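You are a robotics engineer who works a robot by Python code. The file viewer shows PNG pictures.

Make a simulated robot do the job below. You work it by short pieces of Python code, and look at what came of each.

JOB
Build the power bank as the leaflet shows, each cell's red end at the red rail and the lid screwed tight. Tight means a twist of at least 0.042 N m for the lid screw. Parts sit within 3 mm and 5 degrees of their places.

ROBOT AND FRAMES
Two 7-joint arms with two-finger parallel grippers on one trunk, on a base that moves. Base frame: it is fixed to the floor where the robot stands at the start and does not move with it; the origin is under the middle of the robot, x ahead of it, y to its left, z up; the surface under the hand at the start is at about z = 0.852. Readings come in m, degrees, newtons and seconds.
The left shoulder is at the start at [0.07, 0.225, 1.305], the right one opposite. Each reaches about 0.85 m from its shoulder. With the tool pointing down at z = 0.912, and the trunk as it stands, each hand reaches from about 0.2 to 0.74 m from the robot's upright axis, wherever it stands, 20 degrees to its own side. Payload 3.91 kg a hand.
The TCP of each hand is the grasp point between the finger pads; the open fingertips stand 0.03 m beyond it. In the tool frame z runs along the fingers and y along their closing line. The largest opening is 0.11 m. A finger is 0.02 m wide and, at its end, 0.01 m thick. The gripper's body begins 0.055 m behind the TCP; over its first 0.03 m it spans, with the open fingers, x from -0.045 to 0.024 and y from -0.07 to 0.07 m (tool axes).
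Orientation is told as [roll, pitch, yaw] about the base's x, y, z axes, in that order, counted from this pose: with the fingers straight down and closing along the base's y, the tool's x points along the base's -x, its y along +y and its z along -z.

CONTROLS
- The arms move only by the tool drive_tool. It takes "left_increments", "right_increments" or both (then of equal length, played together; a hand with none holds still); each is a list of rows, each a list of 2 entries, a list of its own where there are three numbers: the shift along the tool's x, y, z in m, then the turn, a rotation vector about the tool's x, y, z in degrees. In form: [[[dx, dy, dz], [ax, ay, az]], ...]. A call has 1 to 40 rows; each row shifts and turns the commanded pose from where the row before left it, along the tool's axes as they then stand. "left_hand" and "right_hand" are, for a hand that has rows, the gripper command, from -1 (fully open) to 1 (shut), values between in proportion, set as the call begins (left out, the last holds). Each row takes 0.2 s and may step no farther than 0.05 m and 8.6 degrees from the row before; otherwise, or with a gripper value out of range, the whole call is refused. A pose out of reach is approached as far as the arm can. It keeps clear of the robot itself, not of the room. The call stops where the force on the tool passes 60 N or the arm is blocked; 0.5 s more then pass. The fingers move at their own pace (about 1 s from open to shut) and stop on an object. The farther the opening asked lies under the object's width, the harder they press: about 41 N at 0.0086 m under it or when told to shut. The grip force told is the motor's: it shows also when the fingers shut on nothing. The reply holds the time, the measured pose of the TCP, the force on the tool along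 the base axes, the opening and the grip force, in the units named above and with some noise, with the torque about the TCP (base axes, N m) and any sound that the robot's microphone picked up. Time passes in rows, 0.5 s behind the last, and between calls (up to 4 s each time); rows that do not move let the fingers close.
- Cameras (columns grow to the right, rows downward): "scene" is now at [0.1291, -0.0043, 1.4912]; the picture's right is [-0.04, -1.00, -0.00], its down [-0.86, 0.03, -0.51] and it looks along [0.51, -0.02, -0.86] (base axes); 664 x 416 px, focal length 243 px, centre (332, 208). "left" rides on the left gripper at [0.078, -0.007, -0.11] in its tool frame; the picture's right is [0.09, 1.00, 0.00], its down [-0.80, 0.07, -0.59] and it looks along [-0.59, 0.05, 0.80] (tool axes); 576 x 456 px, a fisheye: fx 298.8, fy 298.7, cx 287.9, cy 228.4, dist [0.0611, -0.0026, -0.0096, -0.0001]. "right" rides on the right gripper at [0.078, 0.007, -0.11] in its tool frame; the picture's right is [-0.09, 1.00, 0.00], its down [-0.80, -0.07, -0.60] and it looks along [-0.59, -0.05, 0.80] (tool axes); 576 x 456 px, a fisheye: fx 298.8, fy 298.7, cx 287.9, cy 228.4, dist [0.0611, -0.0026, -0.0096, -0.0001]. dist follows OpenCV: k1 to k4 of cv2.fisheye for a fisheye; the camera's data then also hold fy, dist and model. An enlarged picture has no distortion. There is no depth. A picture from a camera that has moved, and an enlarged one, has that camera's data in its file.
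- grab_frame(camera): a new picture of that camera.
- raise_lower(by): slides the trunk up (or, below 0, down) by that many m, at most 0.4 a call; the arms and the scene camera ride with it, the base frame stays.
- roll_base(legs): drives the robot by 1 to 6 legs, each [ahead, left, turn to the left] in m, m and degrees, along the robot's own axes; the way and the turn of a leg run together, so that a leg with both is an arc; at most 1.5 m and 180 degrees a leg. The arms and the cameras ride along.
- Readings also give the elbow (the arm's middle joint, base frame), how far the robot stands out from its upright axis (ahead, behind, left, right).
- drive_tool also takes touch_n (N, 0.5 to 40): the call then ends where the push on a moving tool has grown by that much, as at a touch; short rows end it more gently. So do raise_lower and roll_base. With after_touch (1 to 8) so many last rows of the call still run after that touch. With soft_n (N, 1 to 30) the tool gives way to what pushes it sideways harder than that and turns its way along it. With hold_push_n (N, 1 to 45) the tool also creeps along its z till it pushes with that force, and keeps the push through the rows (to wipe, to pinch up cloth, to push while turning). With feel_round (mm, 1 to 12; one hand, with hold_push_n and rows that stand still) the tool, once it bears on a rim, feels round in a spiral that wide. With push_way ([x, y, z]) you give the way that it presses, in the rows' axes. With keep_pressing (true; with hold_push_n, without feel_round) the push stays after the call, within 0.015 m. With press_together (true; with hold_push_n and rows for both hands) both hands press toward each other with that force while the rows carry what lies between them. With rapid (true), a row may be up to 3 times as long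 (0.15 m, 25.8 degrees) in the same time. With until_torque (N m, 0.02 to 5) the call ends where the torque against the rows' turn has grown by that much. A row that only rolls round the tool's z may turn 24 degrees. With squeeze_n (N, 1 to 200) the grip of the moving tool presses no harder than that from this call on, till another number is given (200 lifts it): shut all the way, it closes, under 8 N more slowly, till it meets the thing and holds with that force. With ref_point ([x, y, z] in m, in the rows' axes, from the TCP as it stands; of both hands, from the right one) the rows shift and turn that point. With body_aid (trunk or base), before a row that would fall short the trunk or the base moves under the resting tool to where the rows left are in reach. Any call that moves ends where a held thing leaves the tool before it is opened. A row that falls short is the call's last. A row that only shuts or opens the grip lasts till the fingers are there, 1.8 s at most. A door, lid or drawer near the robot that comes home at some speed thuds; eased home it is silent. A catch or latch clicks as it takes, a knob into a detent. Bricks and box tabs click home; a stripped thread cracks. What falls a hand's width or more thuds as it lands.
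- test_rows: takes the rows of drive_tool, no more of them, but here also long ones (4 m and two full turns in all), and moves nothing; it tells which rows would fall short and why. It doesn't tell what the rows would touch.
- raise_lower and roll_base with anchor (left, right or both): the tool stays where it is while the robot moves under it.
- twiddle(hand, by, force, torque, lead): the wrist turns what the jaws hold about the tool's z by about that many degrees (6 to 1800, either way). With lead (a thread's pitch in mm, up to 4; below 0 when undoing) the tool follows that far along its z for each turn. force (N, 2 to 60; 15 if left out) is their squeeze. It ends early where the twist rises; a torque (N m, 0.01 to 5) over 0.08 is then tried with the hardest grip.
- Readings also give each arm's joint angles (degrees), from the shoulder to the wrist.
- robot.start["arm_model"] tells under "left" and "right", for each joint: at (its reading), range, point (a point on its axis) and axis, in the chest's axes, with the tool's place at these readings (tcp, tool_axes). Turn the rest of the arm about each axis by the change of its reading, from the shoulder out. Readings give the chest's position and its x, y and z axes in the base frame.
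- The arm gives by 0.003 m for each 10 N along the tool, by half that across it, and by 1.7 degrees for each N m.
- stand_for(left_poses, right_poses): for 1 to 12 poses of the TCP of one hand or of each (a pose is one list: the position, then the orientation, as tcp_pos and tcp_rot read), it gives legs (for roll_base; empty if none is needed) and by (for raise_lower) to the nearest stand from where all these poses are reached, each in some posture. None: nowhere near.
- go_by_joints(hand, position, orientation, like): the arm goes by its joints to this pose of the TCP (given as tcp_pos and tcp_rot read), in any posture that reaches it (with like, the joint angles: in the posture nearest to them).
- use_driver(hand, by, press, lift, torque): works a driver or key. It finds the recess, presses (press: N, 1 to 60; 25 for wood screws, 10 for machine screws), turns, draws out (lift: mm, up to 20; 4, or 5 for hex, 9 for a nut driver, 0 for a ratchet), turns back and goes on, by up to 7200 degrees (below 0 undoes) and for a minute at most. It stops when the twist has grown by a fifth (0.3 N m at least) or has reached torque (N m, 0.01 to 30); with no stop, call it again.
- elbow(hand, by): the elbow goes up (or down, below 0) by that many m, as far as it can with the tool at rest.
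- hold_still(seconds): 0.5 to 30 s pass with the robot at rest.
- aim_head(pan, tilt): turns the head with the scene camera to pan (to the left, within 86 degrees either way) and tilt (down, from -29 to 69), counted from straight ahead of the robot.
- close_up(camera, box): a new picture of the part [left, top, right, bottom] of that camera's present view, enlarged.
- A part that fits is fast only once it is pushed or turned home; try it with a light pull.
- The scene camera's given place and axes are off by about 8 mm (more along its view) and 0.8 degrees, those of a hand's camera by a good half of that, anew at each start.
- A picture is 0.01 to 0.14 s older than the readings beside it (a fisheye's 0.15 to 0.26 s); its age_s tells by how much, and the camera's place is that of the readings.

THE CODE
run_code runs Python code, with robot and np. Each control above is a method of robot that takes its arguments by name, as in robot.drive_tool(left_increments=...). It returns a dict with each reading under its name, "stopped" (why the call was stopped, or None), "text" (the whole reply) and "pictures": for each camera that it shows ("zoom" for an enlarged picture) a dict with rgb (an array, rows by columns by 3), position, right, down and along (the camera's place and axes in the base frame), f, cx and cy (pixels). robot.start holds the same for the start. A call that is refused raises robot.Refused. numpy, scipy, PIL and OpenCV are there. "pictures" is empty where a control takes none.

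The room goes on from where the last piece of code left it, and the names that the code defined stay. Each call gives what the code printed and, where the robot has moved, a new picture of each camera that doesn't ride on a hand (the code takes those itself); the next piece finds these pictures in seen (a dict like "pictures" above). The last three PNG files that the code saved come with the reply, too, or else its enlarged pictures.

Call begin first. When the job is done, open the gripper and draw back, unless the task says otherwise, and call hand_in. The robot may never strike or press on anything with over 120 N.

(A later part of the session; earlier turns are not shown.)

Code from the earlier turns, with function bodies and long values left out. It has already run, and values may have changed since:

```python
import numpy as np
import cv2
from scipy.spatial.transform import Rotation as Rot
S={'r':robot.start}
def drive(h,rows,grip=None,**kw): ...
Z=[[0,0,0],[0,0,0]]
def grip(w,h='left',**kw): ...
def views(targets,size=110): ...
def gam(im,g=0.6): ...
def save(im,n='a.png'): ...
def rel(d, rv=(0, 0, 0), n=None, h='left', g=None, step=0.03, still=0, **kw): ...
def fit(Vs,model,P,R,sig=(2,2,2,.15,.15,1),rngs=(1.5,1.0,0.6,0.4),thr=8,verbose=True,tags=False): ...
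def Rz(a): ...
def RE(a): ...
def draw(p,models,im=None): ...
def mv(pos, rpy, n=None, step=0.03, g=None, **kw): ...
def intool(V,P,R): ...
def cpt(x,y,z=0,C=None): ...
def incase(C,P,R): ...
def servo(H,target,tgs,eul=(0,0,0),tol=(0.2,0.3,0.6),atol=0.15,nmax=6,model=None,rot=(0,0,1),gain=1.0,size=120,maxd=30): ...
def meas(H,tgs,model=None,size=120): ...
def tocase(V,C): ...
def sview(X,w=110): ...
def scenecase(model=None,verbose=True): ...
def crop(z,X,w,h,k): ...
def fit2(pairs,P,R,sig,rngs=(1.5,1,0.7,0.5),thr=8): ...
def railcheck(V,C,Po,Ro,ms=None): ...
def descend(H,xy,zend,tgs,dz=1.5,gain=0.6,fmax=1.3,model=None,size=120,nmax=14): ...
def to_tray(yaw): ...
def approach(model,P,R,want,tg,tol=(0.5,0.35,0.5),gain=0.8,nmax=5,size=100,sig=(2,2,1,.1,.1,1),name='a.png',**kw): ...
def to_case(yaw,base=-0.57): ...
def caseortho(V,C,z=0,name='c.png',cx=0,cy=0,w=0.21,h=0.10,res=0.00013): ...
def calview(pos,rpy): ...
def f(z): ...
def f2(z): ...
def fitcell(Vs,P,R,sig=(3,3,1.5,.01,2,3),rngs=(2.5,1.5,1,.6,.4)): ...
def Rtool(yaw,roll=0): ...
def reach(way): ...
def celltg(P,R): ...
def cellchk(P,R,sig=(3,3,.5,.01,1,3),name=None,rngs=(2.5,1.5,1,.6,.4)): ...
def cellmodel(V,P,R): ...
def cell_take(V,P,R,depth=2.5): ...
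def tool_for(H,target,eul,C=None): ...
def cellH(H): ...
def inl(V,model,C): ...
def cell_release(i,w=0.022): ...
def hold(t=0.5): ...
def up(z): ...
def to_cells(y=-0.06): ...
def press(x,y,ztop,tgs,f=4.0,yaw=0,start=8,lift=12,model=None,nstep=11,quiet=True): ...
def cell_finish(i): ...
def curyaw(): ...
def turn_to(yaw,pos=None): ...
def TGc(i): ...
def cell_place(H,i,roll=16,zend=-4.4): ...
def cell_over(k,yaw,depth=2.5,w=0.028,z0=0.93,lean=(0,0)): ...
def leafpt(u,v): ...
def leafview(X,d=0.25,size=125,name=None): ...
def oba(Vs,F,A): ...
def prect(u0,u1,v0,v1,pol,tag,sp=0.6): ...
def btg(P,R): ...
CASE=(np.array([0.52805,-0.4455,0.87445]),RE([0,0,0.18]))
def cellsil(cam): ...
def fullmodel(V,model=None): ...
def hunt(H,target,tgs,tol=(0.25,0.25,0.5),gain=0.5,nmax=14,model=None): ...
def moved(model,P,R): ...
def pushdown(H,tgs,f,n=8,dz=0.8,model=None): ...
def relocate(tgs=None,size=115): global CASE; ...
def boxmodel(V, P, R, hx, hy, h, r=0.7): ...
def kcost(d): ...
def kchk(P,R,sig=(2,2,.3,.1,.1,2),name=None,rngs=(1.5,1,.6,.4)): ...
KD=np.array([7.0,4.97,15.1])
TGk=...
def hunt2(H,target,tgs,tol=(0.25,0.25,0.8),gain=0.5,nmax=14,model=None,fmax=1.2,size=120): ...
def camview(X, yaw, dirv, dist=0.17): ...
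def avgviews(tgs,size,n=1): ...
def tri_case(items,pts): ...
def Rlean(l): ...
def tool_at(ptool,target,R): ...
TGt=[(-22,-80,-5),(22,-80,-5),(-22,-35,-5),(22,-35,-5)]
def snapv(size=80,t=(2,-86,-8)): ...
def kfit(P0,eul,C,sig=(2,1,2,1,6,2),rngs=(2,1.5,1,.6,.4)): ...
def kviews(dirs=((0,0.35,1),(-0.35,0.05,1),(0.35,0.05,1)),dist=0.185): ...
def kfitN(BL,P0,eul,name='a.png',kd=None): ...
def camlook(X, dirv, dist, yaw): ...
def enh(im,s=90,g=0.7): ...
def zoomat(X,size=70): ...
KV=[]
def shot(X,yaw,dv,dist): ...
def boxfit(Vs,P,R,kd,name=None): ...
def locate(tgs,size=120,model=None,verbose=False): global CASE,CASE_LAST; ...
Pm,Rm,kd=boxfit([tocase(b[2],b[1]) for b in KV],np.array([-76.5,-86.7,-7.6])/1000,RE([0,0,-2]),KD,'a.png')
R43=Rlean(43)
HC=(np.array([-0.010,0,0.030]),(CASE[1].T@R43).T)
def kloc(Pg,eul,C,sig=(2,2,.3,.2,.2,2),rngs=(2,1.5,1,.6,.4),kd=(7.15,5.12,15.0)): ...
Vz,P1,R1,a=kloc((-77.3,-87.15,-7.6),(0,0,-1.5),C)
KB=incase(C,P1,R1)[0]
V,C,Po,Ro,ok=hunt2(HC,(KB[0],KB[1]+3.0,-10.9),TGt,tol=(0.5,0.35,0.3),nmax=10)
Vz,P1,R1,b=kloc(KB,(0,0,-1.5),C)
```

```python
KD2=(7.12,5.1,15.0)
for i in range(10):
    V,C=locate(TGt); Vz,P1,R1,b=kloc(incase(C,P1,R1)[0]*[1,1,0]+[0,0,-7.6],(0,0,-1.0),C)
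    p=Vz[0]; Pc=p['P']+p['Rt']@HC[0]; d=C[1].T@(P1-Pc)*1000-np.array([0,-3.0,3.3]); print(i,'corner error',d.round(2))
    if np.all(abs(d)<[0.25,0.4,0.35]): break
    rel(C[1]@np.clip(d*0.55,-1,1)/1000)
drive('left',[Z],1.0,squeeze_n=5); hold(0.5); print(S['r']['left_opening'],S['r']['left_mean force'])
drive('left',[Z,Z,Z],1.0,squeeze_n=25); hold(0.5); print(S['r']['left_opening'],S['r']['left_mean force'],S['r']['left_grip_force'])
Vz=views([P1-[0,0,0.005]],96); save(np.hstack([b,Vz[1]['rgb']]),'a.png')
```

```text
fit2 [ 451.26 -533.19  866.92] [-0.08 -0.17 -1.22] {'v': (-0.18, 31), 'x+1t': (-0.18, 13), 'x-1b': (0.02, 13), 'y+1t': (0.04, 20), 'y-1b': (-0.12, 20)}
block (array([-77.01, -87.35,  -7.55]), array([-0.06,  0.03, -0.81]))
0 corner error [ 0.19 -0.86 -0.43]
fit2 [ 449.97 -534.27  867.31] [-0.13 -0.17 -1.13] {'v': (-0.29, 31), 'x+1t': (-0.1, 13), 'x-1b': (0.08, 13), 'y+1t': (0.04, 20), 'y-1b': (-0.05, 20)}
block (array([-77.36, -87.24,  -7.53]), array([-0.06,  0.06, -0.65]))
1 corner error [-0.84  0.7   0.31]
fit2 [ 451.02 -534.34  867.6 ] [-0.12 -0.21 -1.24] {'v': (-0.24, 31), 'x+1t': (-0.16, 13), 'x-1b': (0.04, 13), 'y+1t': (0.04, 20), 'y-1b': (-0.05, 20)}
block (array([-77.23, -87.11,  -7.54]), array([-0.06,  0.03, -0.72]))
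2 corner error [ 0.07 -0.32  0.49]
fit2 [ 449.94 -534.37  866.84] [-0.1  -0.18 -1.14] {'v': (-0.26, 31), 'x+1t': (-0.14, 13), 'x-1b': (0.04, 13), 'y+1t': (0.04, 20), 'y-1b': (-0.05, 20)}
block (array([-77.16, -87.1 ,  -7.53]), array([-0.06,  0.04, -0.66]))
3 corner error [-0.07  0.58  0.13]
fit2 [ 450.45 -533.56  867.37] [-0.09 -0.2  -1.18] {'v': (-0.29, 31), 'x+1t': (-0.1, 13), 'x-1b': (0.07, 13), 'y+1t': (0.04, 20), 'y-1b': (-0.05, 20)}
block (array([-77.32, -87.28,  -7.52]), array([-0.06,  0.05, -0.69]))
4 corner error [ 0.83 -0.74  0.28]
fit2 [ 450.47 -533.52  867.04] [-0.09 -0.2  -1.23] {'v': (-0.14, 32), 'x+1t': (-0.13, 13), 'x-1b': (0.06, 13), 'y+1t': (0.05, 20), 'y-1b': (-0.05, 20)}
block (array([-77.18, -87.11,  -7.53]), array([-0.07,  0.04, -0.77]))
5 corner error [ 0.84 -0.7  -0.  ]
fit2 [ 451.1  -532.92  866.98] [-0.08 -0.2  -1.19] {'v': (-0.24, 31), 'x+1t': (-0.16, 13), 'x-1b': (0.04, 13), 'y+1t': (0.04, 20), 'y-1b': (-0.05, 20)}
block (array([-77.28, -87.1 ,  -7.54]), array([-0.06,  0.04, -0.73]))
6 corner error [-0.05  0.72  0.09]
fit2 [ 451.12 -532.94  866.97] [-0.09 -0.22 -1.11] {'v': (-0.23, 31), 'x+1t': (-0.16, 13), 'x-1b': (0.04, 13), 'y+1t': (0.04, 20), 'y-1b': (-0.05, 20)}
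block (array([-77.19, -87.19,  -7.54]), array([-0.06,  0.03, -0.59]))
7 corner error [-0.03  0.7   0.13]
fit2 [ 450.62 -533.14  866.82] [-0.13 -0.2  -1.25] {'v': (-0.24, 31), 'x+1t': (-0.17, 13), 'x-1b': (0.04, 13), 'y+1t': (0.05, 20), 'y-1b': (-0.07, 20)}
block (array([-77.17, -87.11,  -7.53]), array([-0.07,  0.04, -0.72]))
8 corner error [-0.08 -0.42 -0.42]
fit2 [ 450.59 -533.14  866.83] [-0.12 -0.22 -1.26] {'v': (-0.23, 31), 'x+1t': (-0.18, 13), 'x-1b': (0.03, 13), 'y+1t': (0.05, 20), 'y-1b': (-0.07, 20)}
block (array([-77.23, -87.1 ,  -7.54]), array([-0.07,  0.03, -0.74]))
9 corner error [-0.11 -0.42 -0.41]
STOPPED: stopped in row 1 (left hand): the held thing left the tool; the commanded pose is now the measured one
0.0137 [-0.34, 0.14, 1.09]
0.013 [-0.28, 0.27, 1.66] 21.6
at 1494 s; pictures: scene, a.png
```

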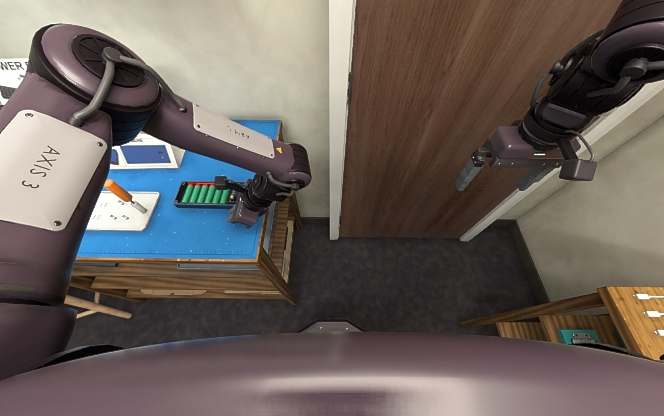

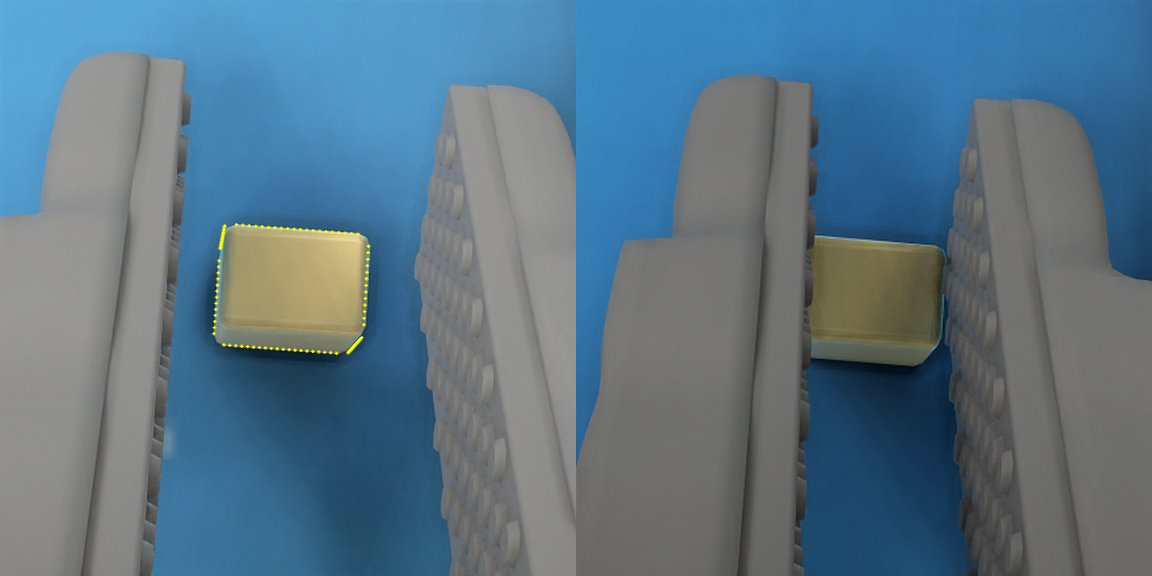

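```python
def kmod(Vz,P,R):
    return [m for m in boxmodel(Vz,P,R,*KD2) if m[0][0]>-0.0045]
def kheld(P,R,sig=(1,1,.2,1,1,1),C=None):
    Vz=views([P-[0,0,0.005]],96); P,R=fit2([(Vz,kmod(Vz,P,R))],P,R,sig,(1,.6,.4),15); h=intool(Vz,P,R)
    print('   in tool',(h[0]*1000).round(2), incase(C,P,R) if C is not None else '')
    return h,draw(Vz[1],[(kmod(Vz,P,R),P,R)])
V,C=locate(TGt); HK,a=kheld(cpt(-77.2,-87.1,-7.55,C),C[1]@RE([0,0,-1.2]),sig=(1,1,.05,.2,.2,1),C=C)
rel([0,0,0.004],n=4); rel([0,0,0.035],n=5)
V,C,Po,Ro=meas(HK,TGt); h,b=kheld(Po,Ro,C=C)
P,R=tool_for(HK,(0,-89.1,27),(0,0,0)); mv(P,R,step=0.015)
V,C,Po,Ro=servo(HK,(0.05,-89.05,20),TGk,rot=(1,1,1),gain=0.7,atol=0.3,nmax=4,tol=(0.4,0.4,1))
h,c=kheld(Po,Ro,C=C)
save(np.hstack([a,b,c]),'a.png')
```

```text
fit2 [ 450.76 -533.9   867.24] [-0.11 -0.25 -1.68] {'v': (-0.06, 16), 'x+1t': (-0.1, 12), 'y+1t': (0.02, 17), 'y-1b': (-0.14, 17)}
   in tool [-9.96 -0.12 25.94] (array([-77.69, -86.91,  -7.55]), array([-0.04,  0.02, -1.19]))
0 obj [-78.31 -86.2   31.22] [-0.09  0.03 -1.21] case dev [-0.3 -0.1 -0. ] F [0.2, 0.26, 0.55]
fit2 [ 449.12 -532.78  905.82] [-0.68  0.23 -1.73] {'v': (-0.03, 16), 'x+1t': (-0.22, 13), 'y+1t': (0.01, 17), 'y-1b': (-0.02, 17)}
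   in tool [-9.87 -0.18 25.88] (array([-78.28, -86.18,  31.22]), array([-0.62,  0.47, -1.23]))
0 obj [  0.93 -88.82  27.95] [ 0.04 -0.22 -0.06] case dev [-0.4  0.  -0.8] F [0.19, 0.23, -0.03]
1 obj [ -0.12 -89.12  21.93] [ 0.08 -0.23 -0.02] case dev [-0.2 -0.2 -0.3] F [0.16, 0.46, -0.27]
2 obj [  0.17 -89.07  21.51] [ 0.09  0.32 -0.05] case dev [-0.4  0.2 -0.4] F [0.5, 0.14, -0.11]
3 obj [  0.56 -88.28  19.9 ] [-0.37 -0.09  0.  ] case dev [0.2 0.4 0.4] F [0.37, -0.41, 0.17]
4 obj [ -0.11 -89.08  20.07] [ 0.26 -0.06  0.  ] case dev [-0.5  0.1 -0.2] F [0.06, 0.25, 0.03]
fit2 [ 526.14 -535.77  894.51] [-0.43 -0.05 -0.45] {'v': (-0.0, 16), 'x+1t': (-0.29, 10), 'y+1t': (0.01, 17), 'y-1b': (-0.02, 17)}
   in tool [-9.91 -0.25 25.95] (array([ -0.23, -89.13,  20.08]), array([-0.39,  0.19,  0.05]))
at 1505 s; pictures: scene, a.png
```

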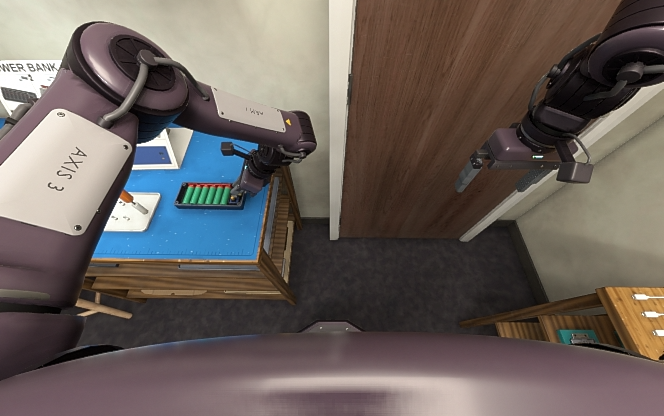

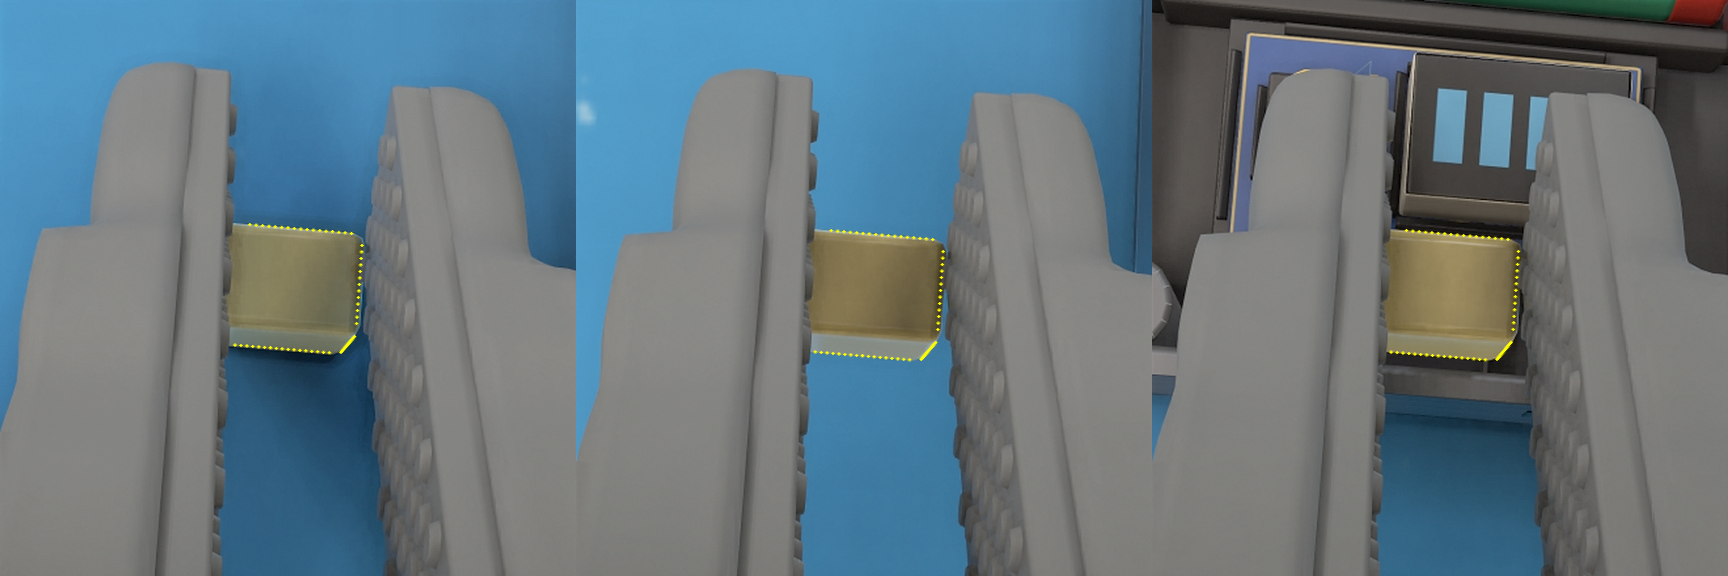

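```python
HK=(np.array([-0.00993,-0.0001,0.02594]),HK[1])
V,C,Po,Ro=descend(HK,(0.05,-89.0),3.0,TGk,dz=2.0,gain=0.6,fmax=1.1,nmax=14)
V,C,Po,Ro=descend(HK,(0.05,-89.0),-3.5,TGk,dz=0.9,gain=0.5,fmax=1.1,nmax=10)
h,c=kheld(Po,Ro,C=C); save(c,'a.png')
```

```text
0 obj [ -0.03 -89.19  20.13] [ 0.22 -0.02 -0.  ] case dev [-0.4  0.1 -0.2] F [0.06, 0.06, -0.54]
1 obj [  0.51 -89.23  18.13] [ 0.25 -0.01 -0.05] case dev [ 0.2 -0.1 -0.2] F [-0.19, -0.06, -0.07]
2 obj [  0.02 -88.88  16.47] [ 0.21 -0.03 -0.04] case dev [-0.2 -0.3  0.5] F [-0.35, 0.46, -0.19]
3 obj [  0.44 -88.84  14.43] [ 0.25  0.01 -0.02] case dev [ 0.1  0.1 -0. ] F [0.57, -0.06, 0.33]
4 obj [ -0.02 -88.81  12.  ] [ 0.21 -0.02 -0.08] case dev [-0.  -0.4 -0.5] F [0.14, 0.34, 0.0]
5 obj [  0.35 -88.89  10.47] [ 0.23 -0.   -0.06] case dev [-0.3 -0.2  0.1] F [-0.12, -0.26, 0.09]
6 obj [  0.3  -88.9    7.36] [ 0.26 -0.02 -0.03] case dev [ 0.2  0.1 -0.4] F [-0.1, 0.0, 0.12]
7 obj [  0.49 -89.02   5.73] [ 0.24 -0.02 -0.07] case dev [ 0.4  0.3 -0.2] F [0.12, -0.1, -0.07]
8 obj [ -0.23 -89.02   4.18] [ 0.25 -0.   -0.02] case dev [-0.5 -0.1  0. ] F [0.43, -0.04, -0.03]
9 obj [ -0.84 -89.83   2.56] [ 0.29  0.02 -0.06] case dev [-0.2  0.2  0. ] F [0.17, 0.89, -0.27]
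0 obj [ -0.85 -89.85   2.61] [ 0.28  0.03 -0.06] case dev [-0.1  0.2 -0. ] F [0.38, 0.87, 0.09]
1 obj [ -0.45 -89.81   1.82] [ 0.28  0.   -0.09] case dev [-0.1 -0.4 -0. ] F [0.16, 0.55, 0.87]
2 obj [  0.43 -89.66   0.56] [ 0.12  0.01 -0.11] case dev [ 0.6 -0.2 -0.2] F [-0.3, -2.29, 1.19]
fit2 [ 527.36 -537.05  874.95] [ 1.25  0.06 -0.55] {'v': (-0.1, 13), 'x+1t': (-0.08, 13), 'y+1t': (-0.09, 17), 'y-1b': (0.42, 14)}
   in tool [-9.84 -0.59 26.04] (array([ -0.  , -89.49,   0.54]), array([ 1.34,  0.32, -0.08]))
at 1518 s; pictures: scene, a.png
```

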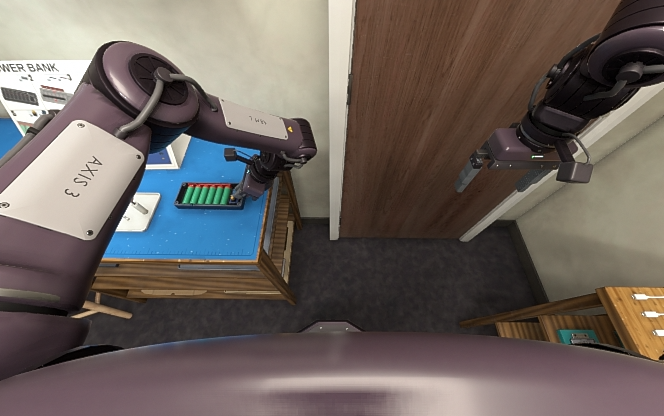

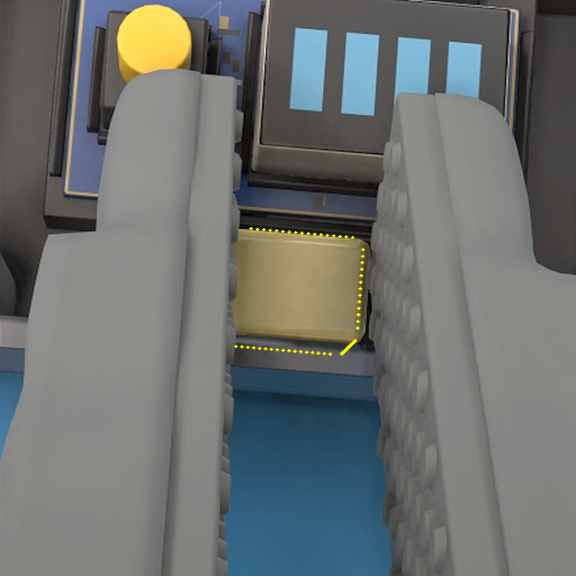

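```python
def stepdown(H,tgs,xy,n,dz=0.7,fmax=7,gain=0.4,kf=0.12):
    for i in range(n):
        V,C=locate(tgs); p=V[0]; Po,Ro=p['P']+p['Rt']@H[0],p['Rt']@H[1]; a,e=incase(C,Po,Ro); F=np.array(S['r']['left_mean force'])
        print(i,a,e,F,S['r']['left_wrist_torque'],S['r']['left_opening'])
        if F[2]>fmax or np.abs(F[:2]).max()>4.5 or S.get('snap'): break
        d=np.r_[np.clip((np.array(xy)-a[:2])*gain+kf*F[:2],-0.5,0.5),-dz]
        r=rel(C[1]@d/1000)
        if 'snap' in r['text']: S['snap']=True
        if r['stopped']: break
    return V,C,Po,Ro
S['snap']=False
V,C,Po,Ro=stepdown(HK,TGk,(0.05,-89.2),6)
save(snapv(),'a.png')
```

```text
0 [  0.46 -89.62   0.47] [ 0.12 -0.01 -0.07] [-0.05 -2.65  1.11] [-0.1, 0.02, -0.01] 0.013
1 [  0.39 -89.65   0.67] [ 0.05 -0.19 -0.1 ] [ 0.8  -2.49  1.16] [-0.07, -0.03, 0.01] 0.013
2 [  0.42 -89.65   0.25] [ 0.13  0.03 -0.04] [-0.45 -2.69  2.72] [-0.06, 0.05, 0.0] 0.013
3 [  0.32 -89.66   0.  ] [ 0.16 -0.1  -0.11] [ 0.06 -2.09  3.15] [-0.08, -0.01, -0.01] 0.013
4 [  0.4  -89.62  -0.15] [ 0.18  0.   -0.04] [-0.43 -2.57  3.36] [-0.09, 0.02, 0.0] 0.013
5 [  0.35 -89.61  -0.17] [ 0.18 -0.11 -0.11] [ 0.03 -2.36  3.43] [-0.08, -0.04, -0.01] 0.013
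at 1524 s; pictures: scene, a.png
```

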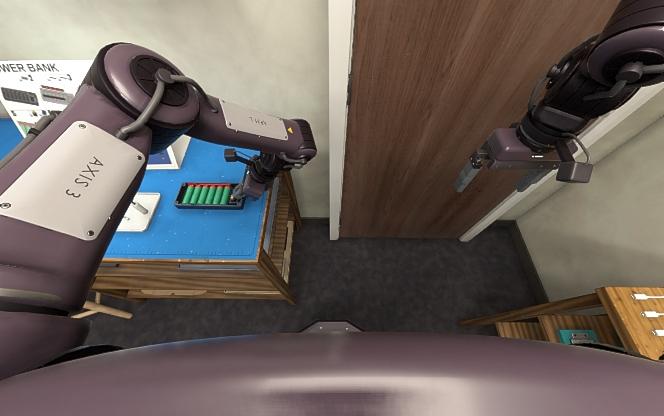

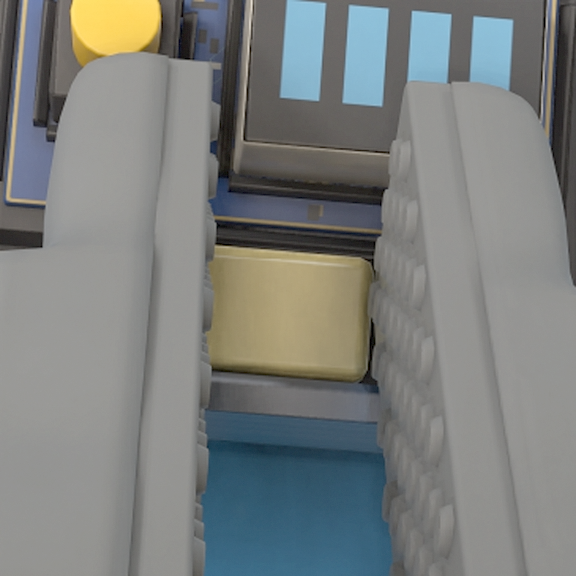

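```python
rel([0,-0.001,0.002],n=2); hold(0.5); print(S['r']['left_mean force']); rel([0,0,0.004],n=2)
V,C,Po,Ro=meas(HK,TGk)
def probe(x,y=-88.9,z0=3.0,zend=-3.0):
    V,C,Po,Ro=meas(HK,TGk); a=incase(C,Po,Ro)[0]
    rel(C[1]@np.array([x-a[0],y-a[1],z0+1.5-a[2]])/1000,step=0.004)
    log=[]
    for i in range(14):
        V,C=locate(TGk); p=V[0]; a=incase(C,p['P']+p['Rt']@HK[0],p['Rt']@HK[1])[0]; F=np.array(S['r']['left_mean force']); log.append((a.round(1).tolist(),F.round(1).tolist()))
        if np.linalg.norm(F)>1.3 or a[2]<zend: break
        rel(C[1]@np.r_[np.clip((np.array([x,y])-a[:2])*0.5,-.6,.6),-0.9]/1000)
    for l in log: print('  ',l)
    rel([0,0,(4.5-a[2])/1000],n=2)
probe(9.0); probe(-9.0)
save(snapv(),'a.png')
```

```text
[1.17, -0.74, 1.8]
0 obj [  1.25 -89.56   2.56] [ 0.26 -0.04  0.22] case dev [-0.4  0.8  0.1] F [0.03, -0.05, 0.04]
0 obj [  1.19 -89.59   2.68] [ 0.25 -0.03  0.22] case dev [-0.1  0.5 -0. ] F [-0.02, 0.02, 0.16]
   ([8.3, -89.7, 4.3], [-0.2, 0.3, -0.5])
   ([8.7, -89.7, 3.6], [-0.3, 0.2, -0.2])
   ([9.0, -88.8, 3.2], [0.0, -0.6, 0.2])
   ([9.4, -88.8, 1.4], [0.1, 0.3, -0.0])
   ([8.8, -89.7, 0.6], [-0.0, -0.0, 0.5])
   ([8.5, -88.4, -0.1], [-0.2, 0.2, 0.0])
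   ([8.9, -88.4, -0.8], [-0.1, 0.2, 0.0])
   ([9.2, -88.4, -1.3], [-0.1, 0.2, 0.6])
   ([9.3, -88.5, -1.3], [-0.2, 0.5, 0.5])
   ([9.4, -89.5, -1.7], [-0.9, 0.6, 4.4])
0 obj [ 10.53 -88.74   2.76] [ 0.25 -0.04  0.22] case dev [ 0.7  0.2 -0.4] F [0.08, 0.06, 0.03]
   ([-9.2, -90.0, 4.4], [-0.1, 0.6, -0.2])
   ([-9.2, -90.1, 4.4], [0.1, 0.6, 0.0])
   ([-8.8, -89.0, 3.6], [0.0, 0.5, -0.4])
   ([-9.0, -88.8, 2.1], [-0.8, -0.1, 0.2])
   ([-9.8, -88.9, 1.6], [-0.2, 0.2, 0.3])
   ([-10.1, -88.8, -0.4], [0.0, 0.3, 0.2])
   ([-9.8, -88.9, -0.9], [0.0, 0.0, -0.2])
   ([-9.3, -88.8, -1.4], [-0.1, 0.1, 1.3])
   ([-9.3, -89.0, -1.3], [-0.2, 0.5, 1.3])
at 1550 s; pictures: scene, a.png
```

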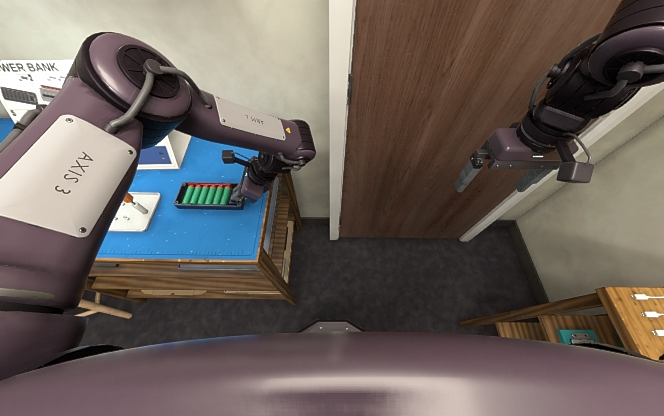

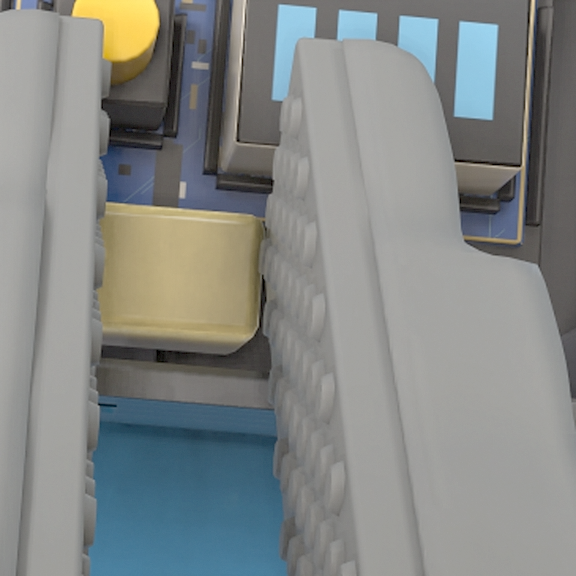

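```python
V,C,Po,Ro=meas(HK,TGk); a=incase(C,Po,Ro)[0]
rel(C[1]@np.array([0,0,20-a[2]])/1000,n=3); rel(C[1]@np.array([-a[0],-89-a[1],0])/1000,n=3)
V,C,Po,Ro=meas(HK,TGk); h,c=kheld(Po,Ro,sig=(1,1,.2,2,2,1),C=C); h,c=kheld(Po,Ro,sig=(1,1,.2,2,2,1),C=C)
save(c,'a.png'); print(Rot.from_matrix(h[1]@HK[1].T).as_rotvec()*57.3)
```

```text
0 obj [ -8.64 -87.88   3.87] [ 0.23 -0.01  0.24] case dev [-0.   0.4 -0.3] F [0.2, -0.21, 0.1]
0 obj [ -0.6  -88.92  20.  ] [0.26 0.02 0.26] case dev [ 0.  -0.3 -0.1] F [0.05, 0.11, -0.07]
fit2 [ 525.39 -536.06  894.12] [ 1.48  0.91 -0.37] {'v': (-0.01, 16), 'x+1t': (-0.36, 10), 'y+1t': (-0.01, 17), 'y-1b': (-0.0, 17)}
   in tool [-9.9  -0.17 25.98] (array([ -0.72, -88.88,  19.99]), array([1.53, 1.21, 0.42]))
fit2 [ 525.39 -536.06  894.12] [ 1.49  0.9  -0.37] {'v': (-0.01, 16), 'x+1t': (-0.36, 10), 'y+1t': (-0.01, 17), 'y-1b': (-0.0, 17)}
   in tool [-9.9  -0.17 25.97] (array([ -0.72, -88.88,  19.99]), array([1.54, 1.2 , 0.42]))
[0.9706 1.2776 0.6993]
at 1553 s; pictures: scene, a.png
```

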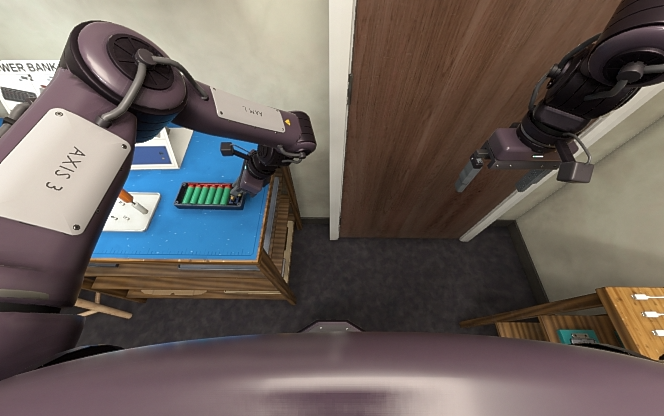

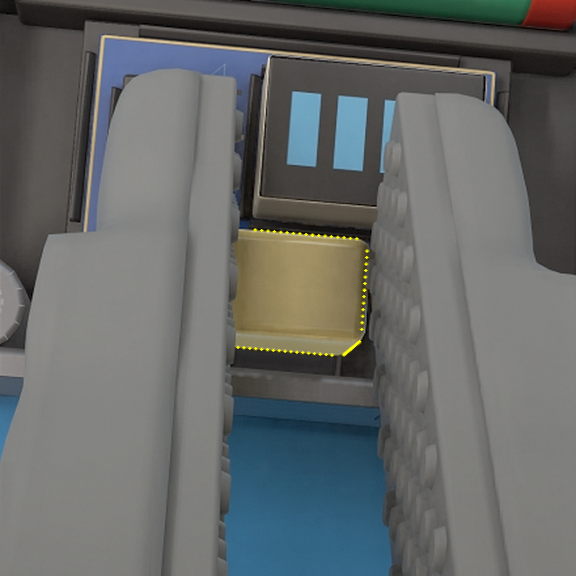

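```python
HK=(np.array([-0.0099,-0.0001,0.02597]),intool(V,Po,C[1]@RE([1.5,0.7,0.35]))[1])
V,C,Po,Ro=servo(HK,(0.05,-89.0,18),TGk,rot=(1,1,1),gain=0.6,atol=0.3,nmax=3,tol=(0.4,0.4,1))
V,C,Po,Ro=descend(HK,(0.05,-88.9),3.0,TGk,dz=2.5,gain=0.5,fmax=1.1,nmax=14)
V,C,Po,Ro,ok=hunt2(HK,(0.05,-89.0,2.3),TGk,tol=(0.3,0.3,0.8),gain=0.45,nmax=16)
if ok:
    a=incase(C,Po,Ro)[0]; r=rel(C[1]@np.array([0,0,-(a[2]+5.4)])/1000,n=16,touch_n=12); print(r['left_ft_force'])
    V,C,Po,Ro=meas(HK,TGk); print(S['r']['left_wrist_torque'],S['r']['left_opening'])
save(snapv(),'a.png')
```

```text
0 obj [ -0.63 -88.87  20.05] [1.5  0.7  0.36] case dev [-0.  -0.2 -0.1] F [0.15, 0.0, -0.16]
1 obj [ -0.04 -89.3   18.48] [-0.04  0.2  -0.17] case dev [-0.1 -0.  -0.1] F [-0.21, -0.13, -0.78]
0 obj [ -0.13 -89.29  18.49] [-0.03  0.2  -0.17] case dev [ 0.  -0.1 -0.1] F [-0.15, -0.21, -0.18]
1 obj [  0.12 -90.36  15.8 ] [ 0.03  0.21 -0.17] case dev [ 0.3 -0.4  0.2] F [0.06, -0.04, 0.17]
2 obj [  1.   -89.04  13.7 ] [ 0.    0.2  -0.21] case dev [-0.   0.3 -0.2] F [-0.05, 0.1, 0.2]
3 obj [  0.43 -90.03  11.34] [ 0.04  0.23 -0.15] case dev [-0.1 -0.3  1.1] F [0.09, 0.17, 0.06]
4 obj [ -0.01 -89.16   8.33] [ 0.    0.2  -0.16] case dev [-0.1  0.5  0.1] F [0.32, 0.02, -0.37]
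5 obj [  0.35 -88.19   5.87] [ 0.04  0.25 -0.18] case dev [-0.   0.1  0.1] F [0.01, 0.12, 0.06]
6 obj [  0.35 -88.29   4.03] [ 0.06  0.24 -0.18] case dev [-0.3  0.1 -0. ] F [-0.06, -0.22, 0.23]
7 obj [  0.6  -88.22   3.39] [ 0.02  0.22 -0.16] case dev [-0.2  0.  -0.2] F [0.19, -0.57, -0.26]
0 [  0.62 -88.23   3.42] [ 0.02  0.22 -0.15] [ 0.14  0.   -0.31]
1 [ -0.09 -89.15   1.97] [ 0.1   0.21 -0.21] [0.24 0.51 0.55]
[-0.7, 0.6, 9.1]
0 obj [ -1.37 -89.08  -1.83] [ 0.41  0.22 -0.12] case dev [ 0.  -0.4 -0.4] F [-0.36, 0.42, 9.14]
[0.1, 0.04, 0.0] 0.013
at 1569 s; pictures: scene, a.png
```

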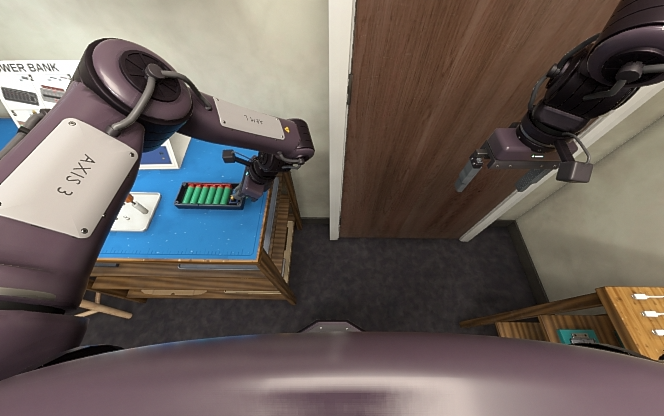

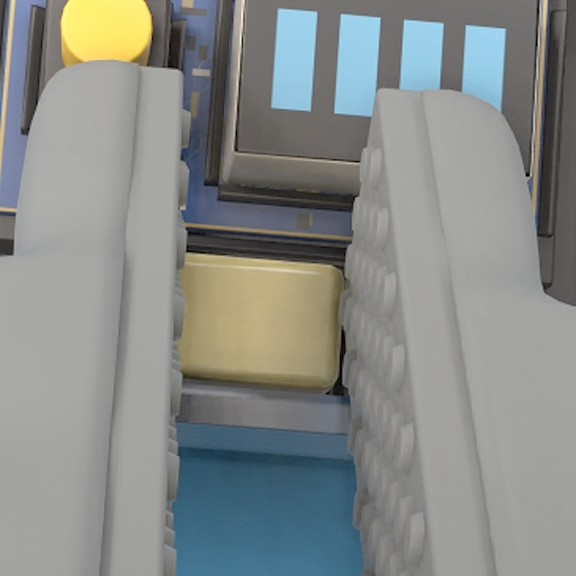

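```python
def ftavg(n=16):
    A=[]
    for i in range(n):
        hold(0.5); A.append(np.r_[S['r']['left_mean force'],S['r']['left_wrist_torque']])
    A=np.array(A); print('F',A[:,:3].mean(0).round(2),'T',A[:,3:].mean(0).round(4),'sd',A.std(0).round(3)); return A.mean(0)
m=ftavg(); F,T=m[:3],m[3:]
V,C,Po,Ro=meas(HK,TGk); p=V[0]; tcp=incase(C,p['P'],p['Rt'])[0]; print('tcp',tcp)
for zc in (-16.7,-20.7):
    z=(zc-tcp[2])/1000; print(zc,'x',tcp[0]+1000*(z*F[0]-T[1])/F[2],'y',tcp[1]+1000*(T[0]+z*F[1])/F[2])
```

```text
F [-0.41  0.41  8.88] T [ 0.0969  0.0388 -0.0031] sd [0.188 0.244 0.2   0.026 0.02  0.019]
0 obj [ -1.34 -89.02  -1.87] [ 0.4   0.21 -0.19] case dev [ 0.  -0.2 -0.3] F [-0.49, 0.26, 9.15]
tcp [ -1.37 -99.07  24.04]
-16.7 x -3.8584600225225243 y -90.03306447072072
-20.7 x -3.6743384009009024 y -90.2169045608108
at 1577 s; pictures: scene, 6483_zoom.png, 6484_zoom.png, 6485_zoom.png
```

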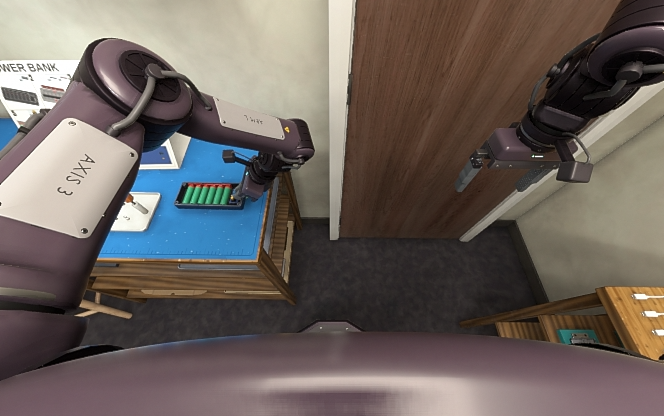

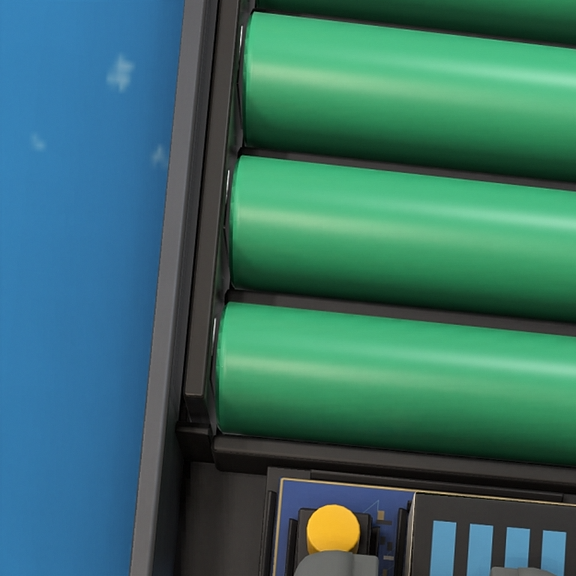

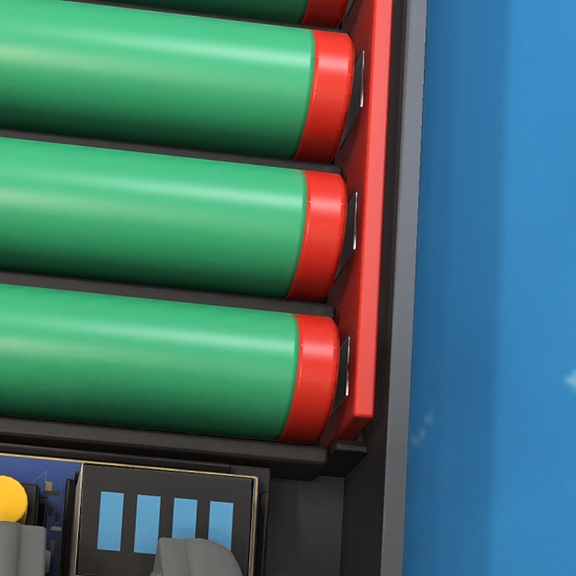

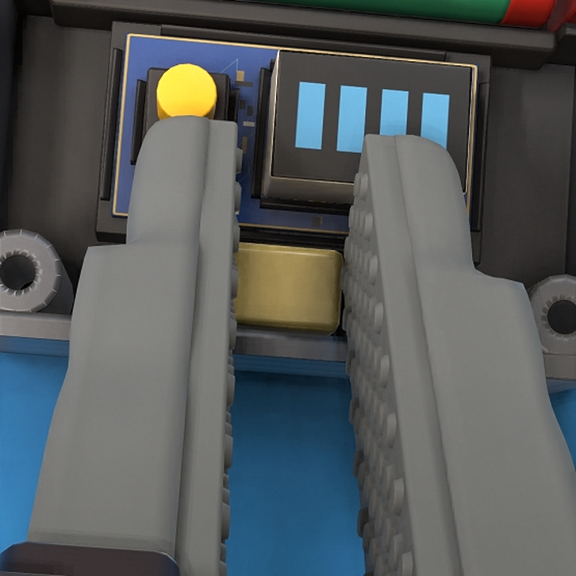

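```python
S['snap']=False
rel([0,0,0.0015],n=2); V,C,Po,Ro=meas(HK,TGk)
for i in range(6):
    a=incase(C,Po,Ro)[0]
    if a[0]>-0.45: break
    r=rel([0.0005,0,0],n=2); V,C,Po,Ro=meas(HK,TGk)
    if 'snap' in r['text']: S['snap']=True; break
save(snapv(),'a.png')
```

```text
0 obj [ -1.41 -89.06  -1.69] [ 0.32  0.11 -0.26] case dev [ 0.1 -0.1 -0.1] F [1.86, 1.18, 3.93]
0 obj [ -1.41 -89.05  -1.72] [ 0.32  0.11 -0.25] case dev [ 0.  -0.1 -0.1] F [1.77, 1.53, 4.17]
0 obj [ -1.27 -89.    -1.87] [ 0.33  0.44 -0.09] case dev [-0.4 -0.  -0.1] F [-2.02, -0.39, 6.72]
0 obj [ -1.28 -88.98  -1.75] [ 0.16  0.5  -0.15] case dev [-0.2 -0.  -0.2] F [-1.83, -1.02, 4.57]
0 obj [ -1.2  -89.    -1.82] [ 0.28  0.6  -0.07] case dev [-0.   0.1 -0. ] F [-2.89, 0.73, 4.78]
0 obj [ -1.21 -88.99  -1.77] [ 0.22  0.48 -0.19] case dev [ 0.2 -0.1 -0.2] F [-2.55, -0.3, 5.09]
0 obj [ -1.21 -88.96  -1.83] [ 0.21  0.47 -0.19] case dev [ 0.2 -0.1 -0.1] F [-2.56, -0.55, 4.59]
at 1585 s; pictures: scene, a.png
```

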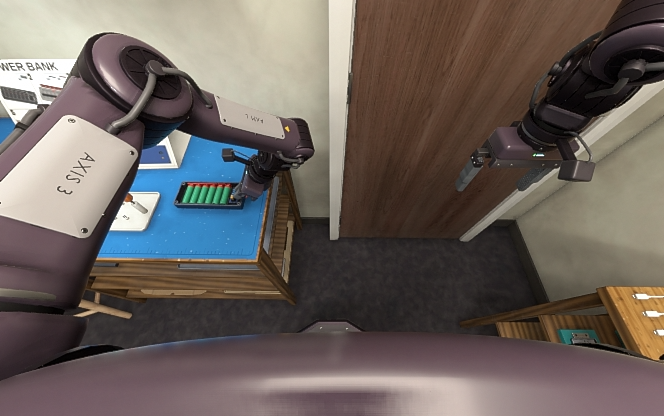

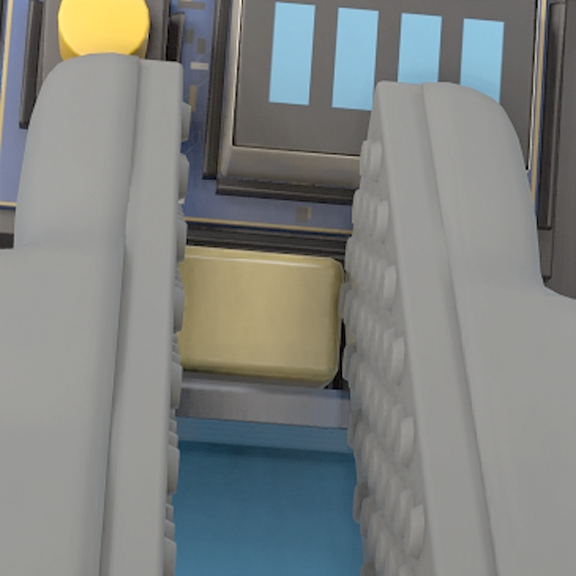

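```python
rel([-0.0008,0,0.002],n=2); hold(0.5); print(S['r']['left_mean force']); V,C,Po,Ro=meas(HK,TGk)
rel([0,0,0.002],n=2); V,C,Po,Ro=meas(HK,TGk)
rel([0,0,0.002],n=2); V,C,Po,Ro=meas(HK,TGk)
V,C=relocate(TGk,120); V,C,Po,Ro=meas(HK,TGk)
save(snapv(),'a.png')
```

```text
[-1.37, 1.22, -0.24]
0 obj [ -1.19 -89.01  -1.47] [ 0.12  0.35 -0.57] case dev [0.6 0.1 0.5] F [-1.04, 1.65, -0.94]
0 obj [ -1.25 -89.21  -0.23] [ 0.01  0.24 -0.88] case dev [ 1.  -0.5  1.2] F [0.32, -0.04, -2.26]
0 obj [ -1.74 -88.64   3.46] [ 0.07  0.16 -0.68] case dev [-0.1 -0.1  0.3] F [0.17, 0.05, -0.51]
relocate [371, 370, 370, 369, 369, 369, 369, 368] [ 528.03 -447.66  874.54] [-0.09 -0.31 -0.2 ]
0 obj [ -1.96 -88.85   3.45] [-0.03 -0.07 -0.68] case dev [-0.  -0.   0.2] F [0.19, 0.1, -0.17]
at 1591 s; pictures: scene, a.png
```

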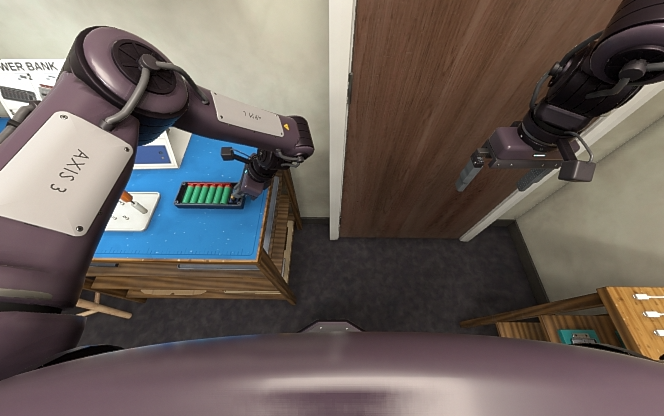

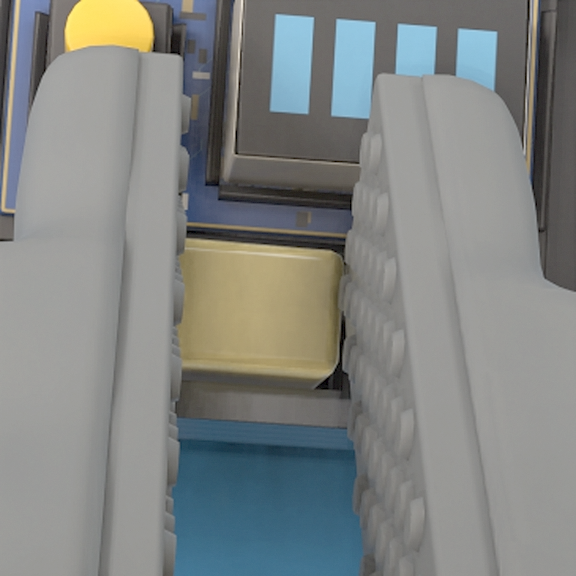

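```python
rel([0.0015,0,0.016],n=3)
V,C,Po,Ro=meas(HK,TGk); h,c=kheld(Po,Ro,sig=(1,1,.2,2,3,1),C=C)
Vz=views([Po-[0,0,0.007]],96); P1=Vz[0]['P']+Vz[0]['Rt']@h[0]; R1=Vz[0]['Rt']@h[1]
z=dict(Vz[1]); z['rgb']=gam(z['rgb'],0.7); im=draw(z,[(kmod(Vz,P1,R1)[::2],P1,R1)])
save(np.hstack([cv2.resize(x[200:400,210:410],None,fx=4,fy=4,interpolation=cv2.INTER_CUBIC) for x in (z['rgb'],im)]),'a.png')
print('bottom centre',incase(C,P1-R1[:,2]*0.015,R1), 'old',incase(C,Po-Ro[:,2]*0.015,Ro))
```

```text
0 obj [  0.64 -88.11  18.78] [-0.03 -0.01 -0.71] case dev [ 0.  -0.6 -0.7] F [-0.27, -0.09, -0.18]
fit2 [ 528.33 -536.81  892.52] [-0.67  1.23 -0.78] {'v': (-0.02, 16), 'x+1t': (-0.35, 11), 'y+1t': (-0.0, 17), 'y-1b': (-0.01, 17)}
   in tool [-9.82 -0.13 25.9 ] (array([  0.58, -88.15,  18.78]), array([-0.63,  1.28, -0.57]))
bottom centre (array([  0.27, -88.32,   3.78]), array([-0.63,  1.25, -0.6 ])) old (array([  0.64, -88.12,   3.78]), array([-0.03, -0.01, -0.71]))
at 1593 s; pictures: scene, a.png
```

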